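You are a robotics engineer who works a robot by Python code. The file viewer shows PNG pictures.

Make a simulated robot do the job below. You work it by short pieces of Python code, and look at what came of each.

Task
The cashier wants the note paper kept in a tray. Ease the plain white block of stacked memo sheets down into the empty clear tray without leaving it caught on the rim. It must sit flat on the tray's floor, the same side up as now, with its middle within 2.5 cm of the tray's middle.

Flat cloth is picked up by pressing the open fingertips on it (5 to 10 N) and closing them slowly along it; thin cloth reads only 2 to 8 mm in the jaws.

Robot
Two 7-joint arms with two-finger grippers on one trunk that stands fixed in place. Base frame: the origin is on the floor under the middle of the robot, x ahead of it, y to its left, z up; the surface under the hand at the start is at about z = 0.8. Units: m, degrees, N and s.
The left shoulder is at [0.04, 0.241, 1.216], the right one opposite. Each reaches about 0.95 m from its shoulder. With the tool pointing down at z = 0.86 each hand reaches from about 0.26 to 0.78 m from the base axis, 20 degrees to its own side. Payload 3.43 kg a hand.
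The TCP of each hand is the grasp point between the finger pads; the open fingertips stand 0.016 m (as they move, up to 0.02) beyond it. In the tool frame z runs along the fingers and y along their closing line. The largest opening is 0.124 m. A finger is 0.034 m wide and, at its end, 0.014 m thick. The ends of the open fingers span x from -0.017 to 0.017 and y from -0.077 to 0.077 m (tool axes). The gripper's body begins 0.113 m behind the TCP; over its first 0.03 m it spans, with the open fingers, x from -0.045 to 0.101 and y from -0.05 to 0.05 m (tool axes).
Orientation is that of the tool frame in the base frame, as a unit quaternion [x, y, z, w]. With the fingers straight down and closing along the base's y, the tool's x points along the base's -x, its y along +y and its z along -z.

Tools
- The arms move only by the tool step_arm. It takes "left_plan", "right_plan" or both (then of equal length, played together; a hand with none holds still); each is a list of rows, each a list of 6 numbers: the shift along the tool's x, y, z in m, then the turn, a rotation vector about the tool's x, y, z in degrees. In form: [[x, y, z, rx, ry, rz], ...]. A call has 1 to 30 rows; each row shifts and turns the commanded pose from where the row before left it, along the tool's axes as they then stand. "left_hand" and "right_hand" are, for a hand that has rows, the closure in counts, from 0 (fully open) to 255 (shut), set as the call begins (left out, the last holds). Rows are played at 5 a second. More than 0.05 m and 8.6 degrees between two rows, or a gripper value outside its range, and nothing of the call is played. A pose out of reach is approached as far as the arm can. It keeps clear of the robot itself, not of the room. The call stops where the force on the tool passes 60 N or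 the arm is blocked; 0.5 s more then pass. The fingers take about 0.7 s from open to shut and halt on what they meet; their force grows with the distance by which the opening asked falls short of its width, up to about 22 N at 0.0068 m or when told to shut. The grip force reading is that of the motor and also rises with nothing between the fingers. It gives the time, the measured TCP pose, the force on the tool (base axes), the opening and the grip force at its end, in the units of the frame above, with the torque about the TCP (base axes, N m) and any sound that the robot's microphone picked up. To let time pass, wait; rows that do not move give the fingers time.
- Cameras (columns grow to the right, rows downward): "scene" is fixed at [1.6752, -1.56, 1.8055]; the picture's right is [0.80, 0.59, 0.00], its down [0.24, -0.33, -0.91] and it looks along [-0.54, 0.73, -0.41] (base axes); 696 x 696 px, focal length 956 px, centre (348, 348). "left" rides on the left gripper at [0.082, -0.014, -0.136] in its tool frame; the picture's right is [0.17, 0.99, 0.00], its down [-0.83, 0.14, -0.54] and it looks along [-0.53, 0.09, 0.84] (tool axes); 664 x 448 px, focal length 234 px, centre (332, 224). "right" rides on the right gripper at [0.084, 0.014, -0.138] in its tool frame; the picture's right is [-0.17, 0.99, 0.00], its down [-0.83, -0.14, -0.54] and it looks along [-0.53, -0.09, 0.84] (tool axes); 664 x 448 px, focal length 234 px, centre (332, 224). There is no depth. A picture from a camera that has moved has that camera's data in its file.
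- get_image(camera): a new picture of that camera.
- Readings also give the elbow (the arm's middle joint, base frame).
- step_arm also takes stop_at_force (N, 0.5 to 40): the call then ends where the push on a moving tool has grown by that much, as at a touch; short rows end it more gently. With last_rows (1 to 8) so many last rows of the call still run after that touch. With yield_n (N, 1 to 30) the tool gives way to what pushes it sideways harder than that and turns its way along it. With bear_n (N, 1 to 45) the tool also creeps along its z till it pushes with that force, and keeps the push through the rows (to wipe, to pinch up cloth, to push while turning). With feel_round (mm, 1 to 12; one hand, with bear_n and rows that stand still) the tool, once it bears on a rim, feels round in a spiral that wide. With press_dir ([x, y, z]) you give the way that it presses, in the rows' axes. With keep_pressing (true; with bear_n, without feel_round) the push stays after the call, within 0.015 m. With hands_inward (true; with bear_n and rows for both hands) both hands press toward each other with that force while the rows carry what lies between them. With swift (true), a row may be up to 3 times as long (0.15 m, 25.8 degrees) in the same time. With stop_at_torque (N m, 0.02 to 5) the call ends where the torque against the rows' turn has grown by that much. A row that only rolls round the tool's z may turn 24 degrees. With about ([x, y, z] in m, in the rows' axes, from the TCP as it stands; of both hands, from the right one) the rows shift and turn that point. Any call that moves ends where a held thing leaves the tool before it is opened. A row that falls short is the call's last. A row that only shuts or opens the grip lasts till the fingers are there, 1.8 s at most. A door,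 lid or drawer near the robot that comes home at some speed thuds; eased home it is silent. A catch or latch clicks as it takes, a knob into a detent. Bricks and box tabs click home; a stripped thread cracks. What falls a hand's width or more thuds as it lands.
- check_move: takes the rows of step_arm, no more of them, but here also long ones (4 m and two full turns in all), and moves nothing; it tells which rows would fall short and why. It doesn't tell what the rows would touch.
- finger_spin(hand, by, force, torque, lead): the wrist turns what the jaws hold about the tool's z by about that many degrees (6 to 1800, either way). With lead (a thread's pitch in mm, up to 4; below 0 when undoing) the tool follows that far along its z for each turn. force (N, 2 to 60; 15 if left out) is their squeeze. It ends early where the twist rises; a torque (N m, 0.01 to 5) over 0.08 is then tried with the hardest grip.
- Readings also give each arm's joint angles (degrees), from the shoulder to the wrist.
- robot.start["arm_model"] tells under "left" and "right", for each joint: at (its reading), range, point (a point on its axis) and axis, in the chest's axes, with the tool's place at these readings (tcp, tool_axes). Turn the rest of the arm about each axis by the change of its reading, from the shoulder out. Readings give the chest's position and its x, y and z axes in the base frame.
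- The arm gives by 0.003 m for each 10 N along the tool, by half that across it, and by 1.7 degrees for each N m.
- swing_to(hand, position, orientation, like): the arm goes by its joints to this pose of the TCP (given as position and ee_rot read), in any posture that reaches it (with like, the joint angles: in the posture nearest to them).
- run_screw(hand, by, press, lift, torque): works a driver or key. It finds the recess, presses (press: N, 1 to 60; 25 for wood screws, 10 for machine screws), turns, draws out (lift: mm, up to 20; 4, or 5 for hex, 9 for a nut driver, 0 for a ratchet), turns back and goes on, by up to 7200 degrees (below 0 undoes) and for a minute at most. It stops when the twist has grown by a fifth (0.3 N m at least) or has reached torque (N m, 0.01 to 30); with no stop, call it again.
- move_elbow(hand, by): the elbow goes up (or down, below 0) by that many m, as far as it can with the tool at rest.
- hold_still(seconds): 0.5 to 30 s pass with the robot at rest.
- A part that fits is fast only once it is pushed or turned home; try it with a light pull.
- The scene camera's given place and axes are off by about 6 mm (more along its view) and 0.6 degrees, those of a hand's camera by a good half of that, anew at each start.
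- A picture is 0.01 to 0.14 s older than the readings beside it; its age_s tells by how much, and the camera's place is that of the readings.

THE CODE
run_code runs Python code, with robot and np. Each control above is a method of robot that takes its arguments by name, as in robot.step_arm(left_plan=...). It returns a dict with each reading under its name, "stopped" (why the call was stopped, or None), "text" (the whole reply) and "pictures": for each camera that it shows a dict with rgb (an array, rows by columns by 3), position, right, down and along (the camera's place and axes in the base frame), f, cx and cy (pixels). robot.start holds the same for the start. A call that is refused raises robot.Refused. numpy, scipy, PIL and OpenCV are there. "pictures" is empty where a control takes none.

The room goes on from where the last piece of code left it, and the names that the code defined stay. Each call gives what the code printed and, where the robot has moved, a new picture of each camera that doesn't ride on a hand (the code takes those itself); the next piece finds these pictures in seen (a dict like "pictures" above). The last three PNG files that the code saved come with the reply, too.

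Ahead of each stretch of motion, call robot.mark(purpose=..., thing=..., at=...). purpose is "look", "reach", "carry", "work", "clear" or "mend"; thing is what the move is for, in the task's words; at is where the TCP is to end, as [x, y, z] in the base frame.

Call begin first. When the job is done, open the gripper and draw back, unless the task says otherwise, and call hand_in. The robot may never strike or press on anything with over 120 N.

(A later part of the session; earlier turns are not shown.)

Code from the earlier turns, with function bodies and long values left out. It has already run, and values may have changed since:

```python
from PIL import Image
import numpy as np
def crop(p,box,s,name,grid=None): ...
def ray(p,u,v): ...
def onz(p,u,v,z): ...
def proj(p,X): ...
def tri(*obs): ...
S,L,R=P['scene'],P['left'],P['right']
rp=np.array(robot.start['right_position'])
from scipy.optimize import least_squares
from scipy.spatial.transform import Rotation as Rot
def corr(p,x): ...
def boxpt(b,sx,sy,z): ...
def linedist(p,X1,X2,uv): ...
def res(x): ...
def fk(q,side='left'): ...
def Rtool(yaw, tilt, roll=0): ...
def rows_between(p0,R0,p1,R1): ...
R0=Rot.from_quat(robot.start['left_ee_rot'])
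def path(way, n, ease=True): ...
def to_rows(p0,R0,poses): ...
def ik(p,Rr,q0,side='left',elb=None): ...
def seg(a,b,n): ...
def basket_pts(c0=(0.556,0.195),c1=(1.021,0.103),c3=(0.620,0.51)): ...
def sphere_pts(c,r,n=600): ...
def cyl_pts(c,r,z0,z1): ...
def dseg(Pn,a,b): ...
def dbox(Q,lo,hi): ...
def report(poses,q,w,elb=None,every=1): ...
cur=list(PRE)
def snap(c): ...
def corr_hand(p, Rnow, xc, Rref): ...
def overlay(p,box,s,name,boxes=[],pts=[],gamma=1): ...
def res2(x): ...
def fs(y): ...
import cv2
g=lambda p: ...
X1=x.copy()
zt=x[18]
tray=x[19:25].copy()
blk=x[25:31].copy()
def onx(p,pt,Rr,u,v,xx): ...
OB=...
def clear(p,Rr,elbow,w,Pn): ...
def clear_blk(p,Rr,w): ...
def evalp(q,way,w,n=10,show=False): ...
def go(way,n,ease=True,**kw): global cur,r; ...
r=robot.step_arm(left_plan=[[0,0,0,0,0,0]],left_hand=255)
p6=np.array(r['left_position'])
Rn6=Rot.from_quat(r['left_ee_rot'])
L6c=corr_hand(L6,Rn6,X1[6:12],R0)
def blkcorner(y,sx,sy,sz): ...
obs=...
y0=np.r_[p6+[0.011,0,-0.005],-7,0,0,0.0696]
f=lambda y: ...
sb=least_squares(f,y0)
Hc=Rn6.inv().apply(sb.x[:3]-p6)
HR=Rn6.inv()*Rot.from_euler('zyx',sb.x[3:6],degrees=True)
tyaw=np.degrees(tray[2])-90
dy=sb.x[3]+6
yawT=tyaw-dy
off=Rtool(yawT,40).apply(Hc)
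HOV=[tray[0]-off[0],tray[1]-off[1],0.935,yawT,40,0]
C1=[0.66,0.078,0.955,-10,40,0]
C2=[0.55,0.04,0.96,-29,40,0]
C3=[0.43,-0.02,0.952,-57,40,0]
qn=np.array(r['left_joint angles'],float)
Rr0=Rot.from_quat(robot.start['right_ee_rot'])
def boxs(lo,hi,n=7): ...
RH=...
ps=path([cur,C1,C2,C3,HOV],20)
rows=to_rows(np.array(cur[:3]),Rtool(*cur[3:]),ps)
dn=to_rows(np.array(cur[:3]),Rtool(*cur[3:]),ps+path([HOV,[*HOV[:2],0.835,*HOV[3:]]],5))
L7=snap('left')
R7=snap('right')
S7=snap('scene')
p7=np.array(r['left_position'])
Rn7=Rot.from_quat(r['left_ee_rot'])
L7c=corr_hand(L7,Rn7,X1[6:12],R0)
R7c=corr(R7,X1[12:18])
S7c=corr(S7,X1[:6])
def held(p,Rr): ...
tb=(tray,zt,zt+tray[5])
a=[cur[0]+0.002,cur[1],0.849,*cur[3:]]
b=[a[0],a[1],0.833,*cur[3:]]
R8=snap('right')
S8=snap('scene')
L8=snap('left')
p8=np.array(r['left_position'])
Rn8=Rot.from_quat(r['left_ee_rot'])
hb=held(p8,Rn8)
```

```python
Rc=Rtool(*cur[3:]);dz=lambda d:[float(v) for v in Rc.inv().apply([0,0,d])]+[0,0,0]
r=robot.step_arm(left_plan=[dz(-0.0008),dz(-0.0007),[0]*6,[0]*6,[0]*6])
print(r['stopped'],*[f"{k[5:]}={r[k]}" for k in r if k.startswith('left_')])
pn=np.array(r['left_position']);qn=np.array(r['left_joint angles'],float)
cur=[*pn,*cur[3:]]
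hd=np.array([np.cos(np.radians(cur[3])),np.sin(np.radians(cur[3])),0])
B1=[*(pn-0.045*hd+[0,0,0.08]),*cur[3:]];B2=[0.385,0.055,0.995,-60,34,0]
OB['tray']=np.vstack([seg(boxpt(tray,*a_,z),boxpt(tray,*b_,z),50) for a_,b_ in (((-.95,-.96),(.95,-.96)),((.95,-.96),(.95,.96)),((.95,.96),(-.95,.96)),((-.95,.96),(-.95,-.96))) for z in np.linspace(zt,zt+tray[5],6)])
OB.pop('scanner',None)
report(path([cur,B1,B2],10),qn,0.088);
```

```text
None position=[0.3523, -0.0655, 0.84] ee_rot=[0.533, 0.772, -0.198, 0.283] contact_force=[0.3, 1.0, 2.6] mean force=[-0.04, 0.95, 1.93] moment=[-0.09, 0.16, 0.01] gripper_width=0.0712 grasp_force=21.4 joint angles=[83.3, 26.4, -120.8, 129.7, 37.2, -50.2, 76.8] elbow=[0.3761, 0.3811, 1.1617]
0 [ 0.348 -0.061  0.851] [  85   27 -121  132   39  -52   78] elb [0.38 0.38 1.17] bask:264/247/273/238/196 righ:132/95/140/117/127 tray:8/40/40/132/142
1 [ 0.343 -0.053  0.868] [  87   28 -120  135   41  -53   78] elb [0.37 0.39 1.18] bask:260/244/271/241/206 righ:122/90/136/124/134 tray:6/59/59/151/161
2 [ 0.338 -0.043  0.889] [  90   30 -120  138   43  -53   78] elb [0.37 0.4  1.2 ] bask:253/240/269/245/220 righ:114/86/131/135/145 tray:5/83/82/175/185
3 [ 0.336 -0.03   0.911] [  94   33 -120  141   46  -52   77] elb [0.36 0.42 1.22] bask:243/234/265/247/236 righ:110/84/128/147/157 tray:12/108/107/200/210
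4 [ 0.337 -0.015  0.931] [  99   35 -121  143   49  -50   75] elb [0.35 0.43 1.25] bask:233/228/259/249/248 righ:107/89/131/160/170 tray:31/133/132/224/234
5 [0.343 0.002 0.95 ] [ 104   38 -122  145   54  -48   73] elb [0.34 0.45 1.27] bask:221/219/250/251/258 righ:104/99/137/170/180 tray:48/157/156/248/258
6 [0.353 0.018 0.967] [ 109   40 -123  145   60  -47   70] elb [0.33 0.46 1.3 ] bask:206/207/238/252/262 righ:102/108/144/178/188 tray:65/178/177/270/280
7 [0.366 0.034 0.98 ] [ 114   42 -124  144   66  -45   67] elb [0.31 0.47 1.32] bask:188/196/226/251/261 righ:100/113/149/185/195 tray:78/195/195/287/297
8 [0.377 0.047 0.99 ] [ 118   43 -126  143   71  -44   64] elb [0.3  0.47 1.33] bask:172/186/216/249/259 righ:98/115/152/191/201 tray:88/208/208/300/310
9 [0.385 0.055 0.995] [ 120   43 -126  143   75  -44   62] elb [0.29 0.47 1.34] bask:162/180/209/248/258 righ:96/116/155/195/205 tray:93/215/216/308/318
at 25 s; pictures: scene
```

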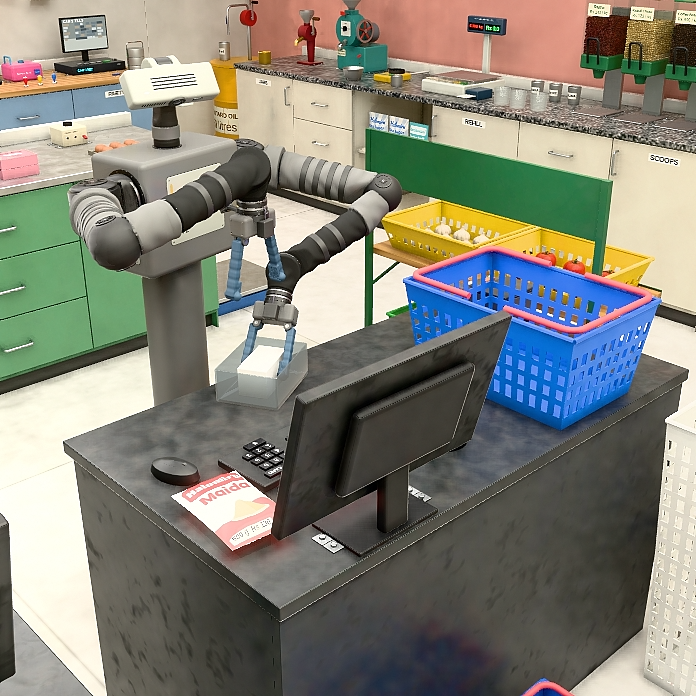

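```python
B0=[*(pn-0.012*hd+[0,0,0.04]),cur[3],37,0];B1=[*(pn-0.028*hd+[0,0,0.085]),cur[3],32,0];B2=[0.40,0.055,0.99,-58,20,0]
ps=path([cur,B0,B1,B2],11);report(ps,qn,0.086)
chk=robot.check_move(left_plan=to_rows(np.array(cur[:3]),Rtool(*cur[3:]),ps))['text'];print(chk)
if 'every row' in chk:
    robot.mark(purpose='clear',thing='white block of memo sheets',at=B2[:3])
    r=robot.step_arm(left_plan=[[0]*6],left_hand=78)
    print(r['stopped'],*[f"{k[5:]}={r[k]}" for k in r if k.startswith('left_')])
    if r['left_gripper_width']>0.082 and r['left_gripper_width']<0.092:
        go([B0,B1,B2],11)
R9=snap('right');S9=snap('scene');L9=snap('left');p9=np.array(r['left_position']);Rn9=Rot.from_quat(r['left_ee_rot'])
overlay(corr(R9,X1[12:18]),(240,0,500,210),5,'b.png',[hb,tb],gamma=2);crop(S9,(190,290,350,425),7,'c.png',10);overlay(L9,(0,0,664,448),2,'a.png')
```

```text
0 [ 0.351 -0.063  0.85 ] [  86   26 -121  131   40  -51   77] elb [0.38 0.38 1.17] bask:263/245/271/235/193 righ:130/91/136/112/122 tray:11/39/39/130/140
1 [ 0.35  -0.058  0.866] [  89   26 -121  133   44  -52   77] elb [0.38 0.38 1.19] bask:258/241/268/237/201 righ:117/82/127/110/120 tray:11/56/55/148/158
2 [ 0.347 -0.053  0.886] [  94   26 -121  135   50  -52   77] elb [0.38 0.38 1.22] bask:253/236/265/241/213 righ:101/70/115/111/121 tray:11/79/77/172/182
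3 [ 0.344 -0.046  0.91 ] [ 100   25 -121  137   57  -52   77] elb [0.38 0.37 1.26] bask:247/234/264/250/231 righ:85/57/102/110/120 tray:13/108/104/200/210
4 [ 0.343 -0.036  0.93 ] [ 106   25 -121  138   65  -51   74] elb [0.38 0.37 1.29] bask:242/232/261/256/248 righ:77/50/95/109/119 tray:31/134/130/225/235
5 [ 0.346 -0.022  0.948] [ 111   25 -121  138   73  -49   71] elb [0.37 0.37 1.32] bask:233/225/255/259/260 righ:74/54/95/113/123 tray:46/156/154/248/258
6 [ 0.355 -0.006  0.963] [ 116   27 -122  138   80  -49   66] elb [0.35 0.38 1.35] bask:219/214/244/260/267 righ:75/61/102/119/129 tray:62/177/176/268/278
7 [0.367 0.012 0.975] [ 119   28 -123  137   88  -49   62] elb [0.34 0.39 1.36] bask:201/202/232/257/267 righ:77/68/109/128/138 tray:74/194/194/285/295
8 [0.38  0.03  0.983] [ 121   30 -124  136   94  -50   58] elb [0.33 0.4  1.37] bask:181/189/219/251/261 righ:80/72/114/136/146 tray:82/207/207/297/307
9 [0.392 0.045 0.988] [ 123   32 -124  134   98  -51   55] elb [0.32 0.41 1.38] bask:163/178/207/245/255 righ:82/75/120/143/153 tray:87/215/216/305/315
10 [0.4   0.055 0.99 ] [ 123   33 -125  133  101  -52   53] elb [0.32 0.42 1.38] bask:151/169/198/239/249 righ:86/80/125/148/158 tray:90/219/221/309/319
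every row is in reach
None position=[0.3524, -0.0655, 0.8402] ee_rot=[0.533, 0.773, -0.198, 0.283] contact_force=[0.5, -0.4, -0.5] mean force=[0.1, 0.14, -1.01] moment=[-0.02, 0.01, 0.02] gripper_width=0.0853 grasp_force=0.0 joint angles=[83.4, 26.5, -120.7, 129.7, 37.3, -50.1, 76.7] elbow=[0.3761, 0.3811, 1.1617]
None position=[0.3992, 0.0588, 0.9893] ee_rot=[0.477, 0.861, -0.087, 0.154] contact_force=[0.2, 0.3, -0.2] moment=[-0.01, -0.03, -0.04] gripper_width=0.0853 grasp_force=0.1 joint angles=[124.7, 32.7, -127.0, 134.1, 99.2, -49.4, 53.4] elbow=[0.3155, 0.4202, 1.3831] aim [  0.4     0.055   0.99  -58.     20.      0.   ] 0]]
at 29 s; pictures: scene, b.png, c.png, a.png
```

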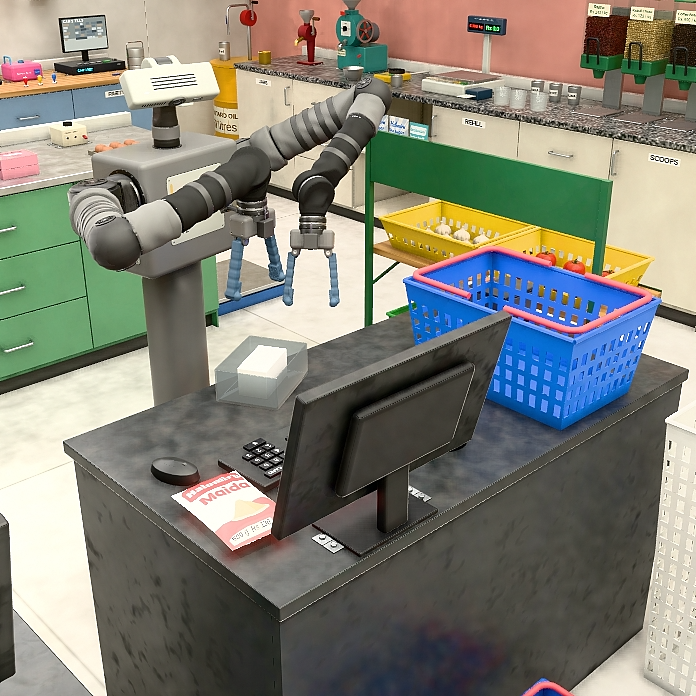

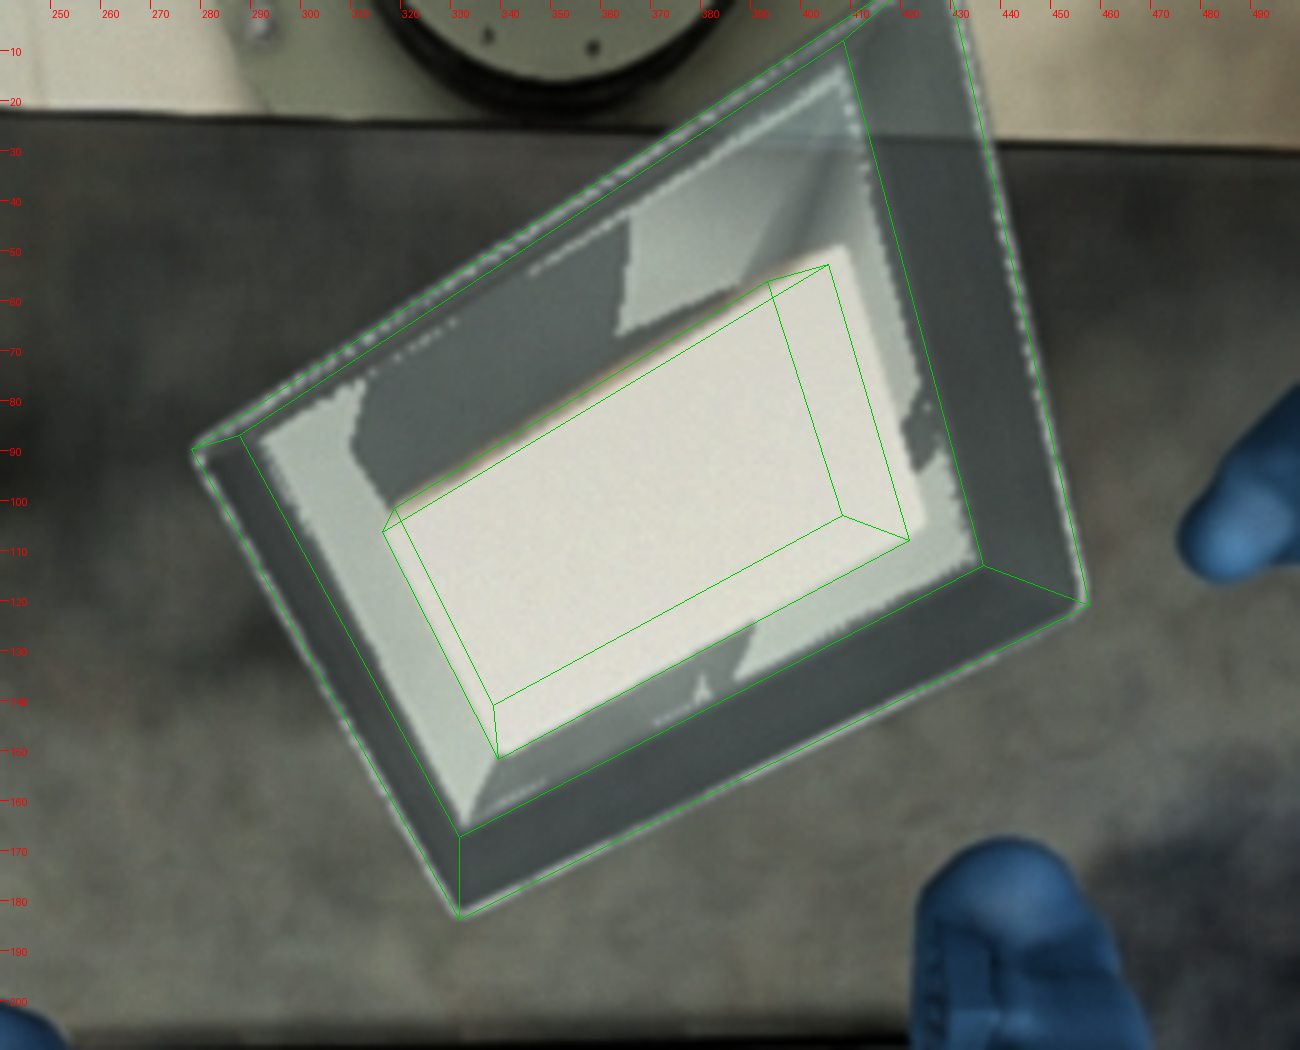

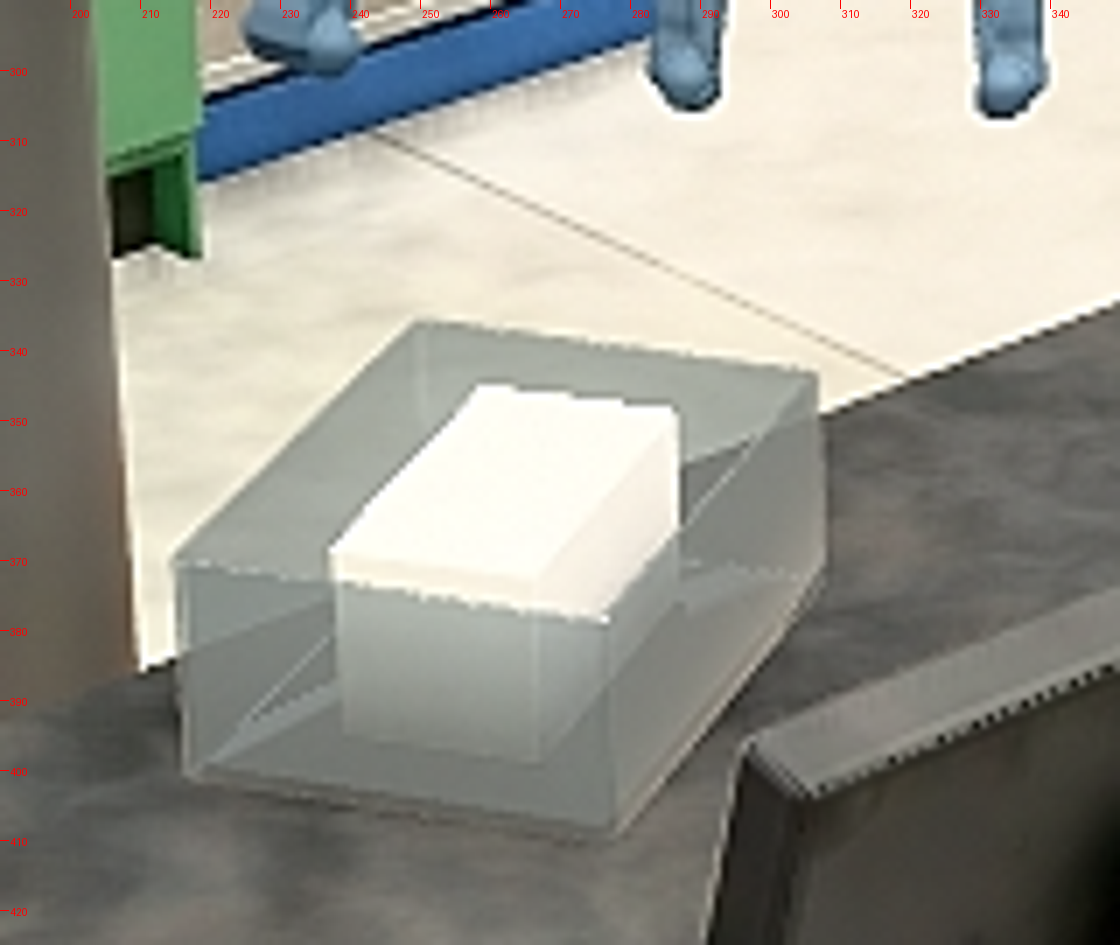

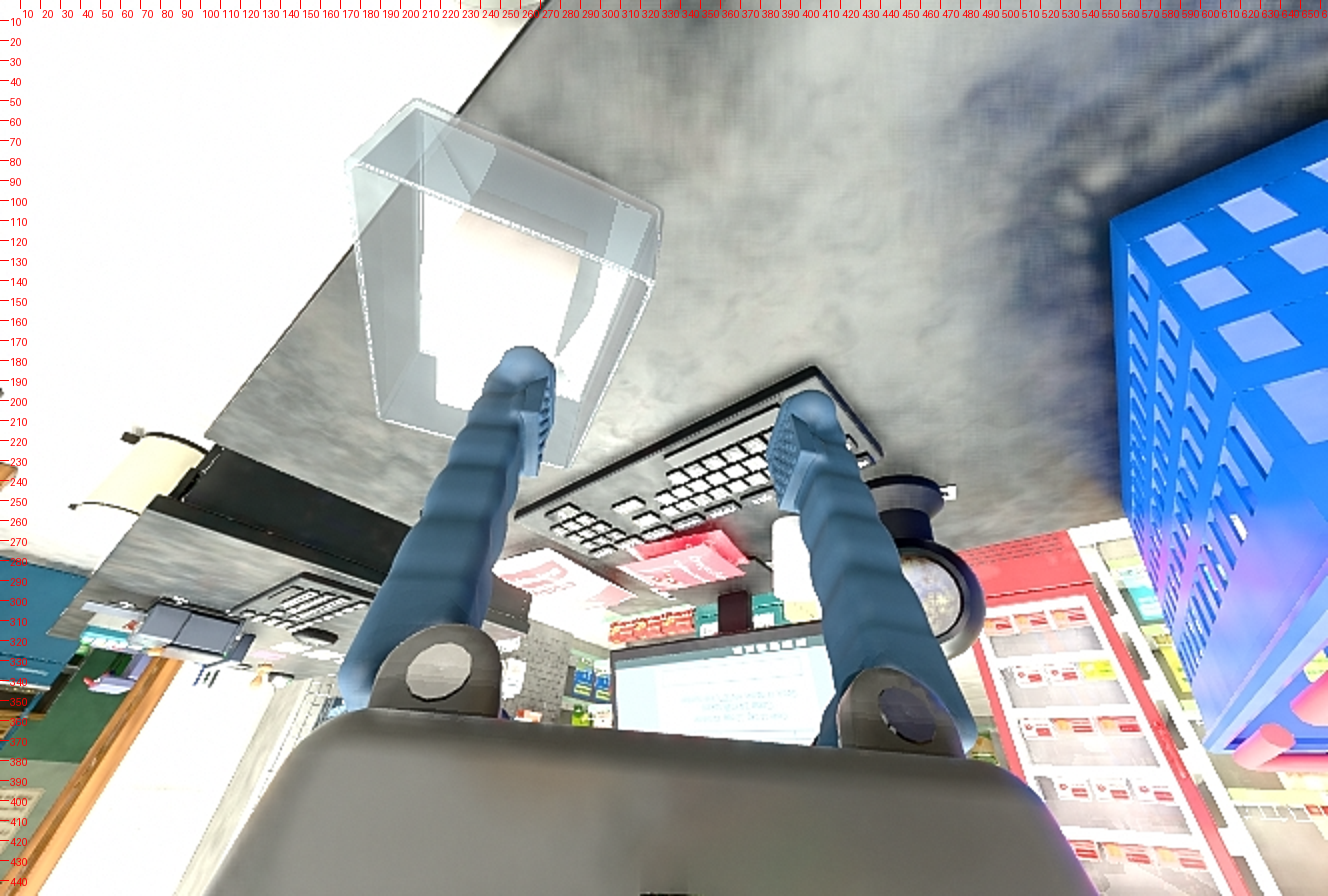

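```python
R9c,S9c=corr(R9,X1[12:18]),corr(S9,X1[:6])
cs=[tri((R9c,*a),(S9c,*b))[0] for a,b in [((317.5,105.5),(237,368.3)),((339.5,151.5),(266.5,372.3)),((425.5,105),(286.7,348.5)),((409.5,49),(258.3,344.7))]]
cs=np.array(cs);print(cs,'centre',cs.mean(0),'offset cm',100*np.linalg.norm(cs.mean(0)[:2]-tray[:2]))
a=S['rgb'].astype(float);b=S9['rgb'].astype(float);b*=a.mean()/b.mean()
d=cv2.GaussianBlur(np.abs(a-b).mean(2),(3,3),0)
Image.fromarray(np.clip(d*4,0,255).astype(np.uint8)).save('a.png')
a=R['rgb'].astype(float);b=R9['rgb'].astype(float);b*=a.mean()/b.mean()
Image.fromarray(np.vstack([R['rgb'],R9['rgb']])).save('b.png')
```

```text
[[ 0.3419 -0.1444  0.8695]
 [ 0.409  -0.1233  0.8701]
 [ 0.3661  0.0008  0.8705]
 [ 0.2998 -0.0222  0.8715]] centre [ 0.3542 -0.0723  0.8704] offset cm 0.07270579194955
at 29 s; pictures: a.png, b.png
```

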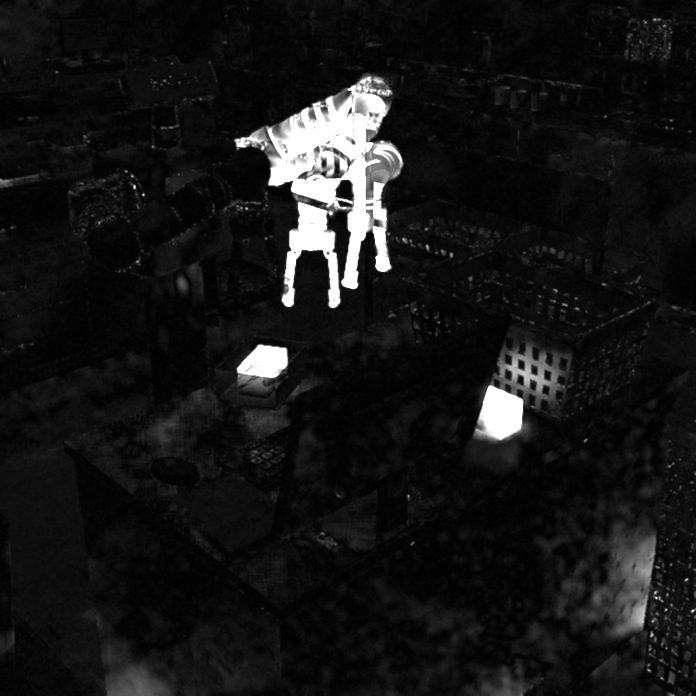

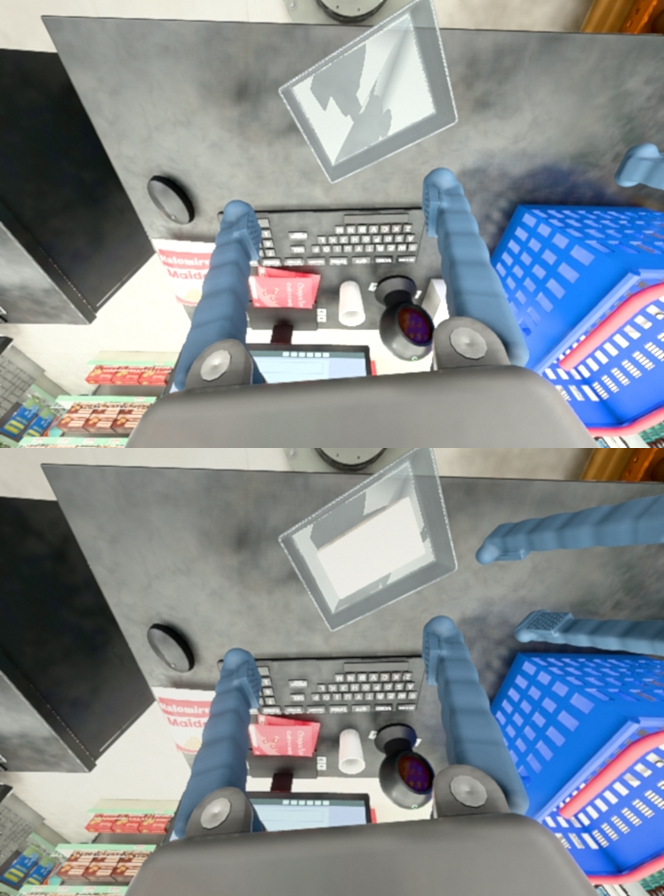

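Request:
hand_in()

```text
Handed in.
```

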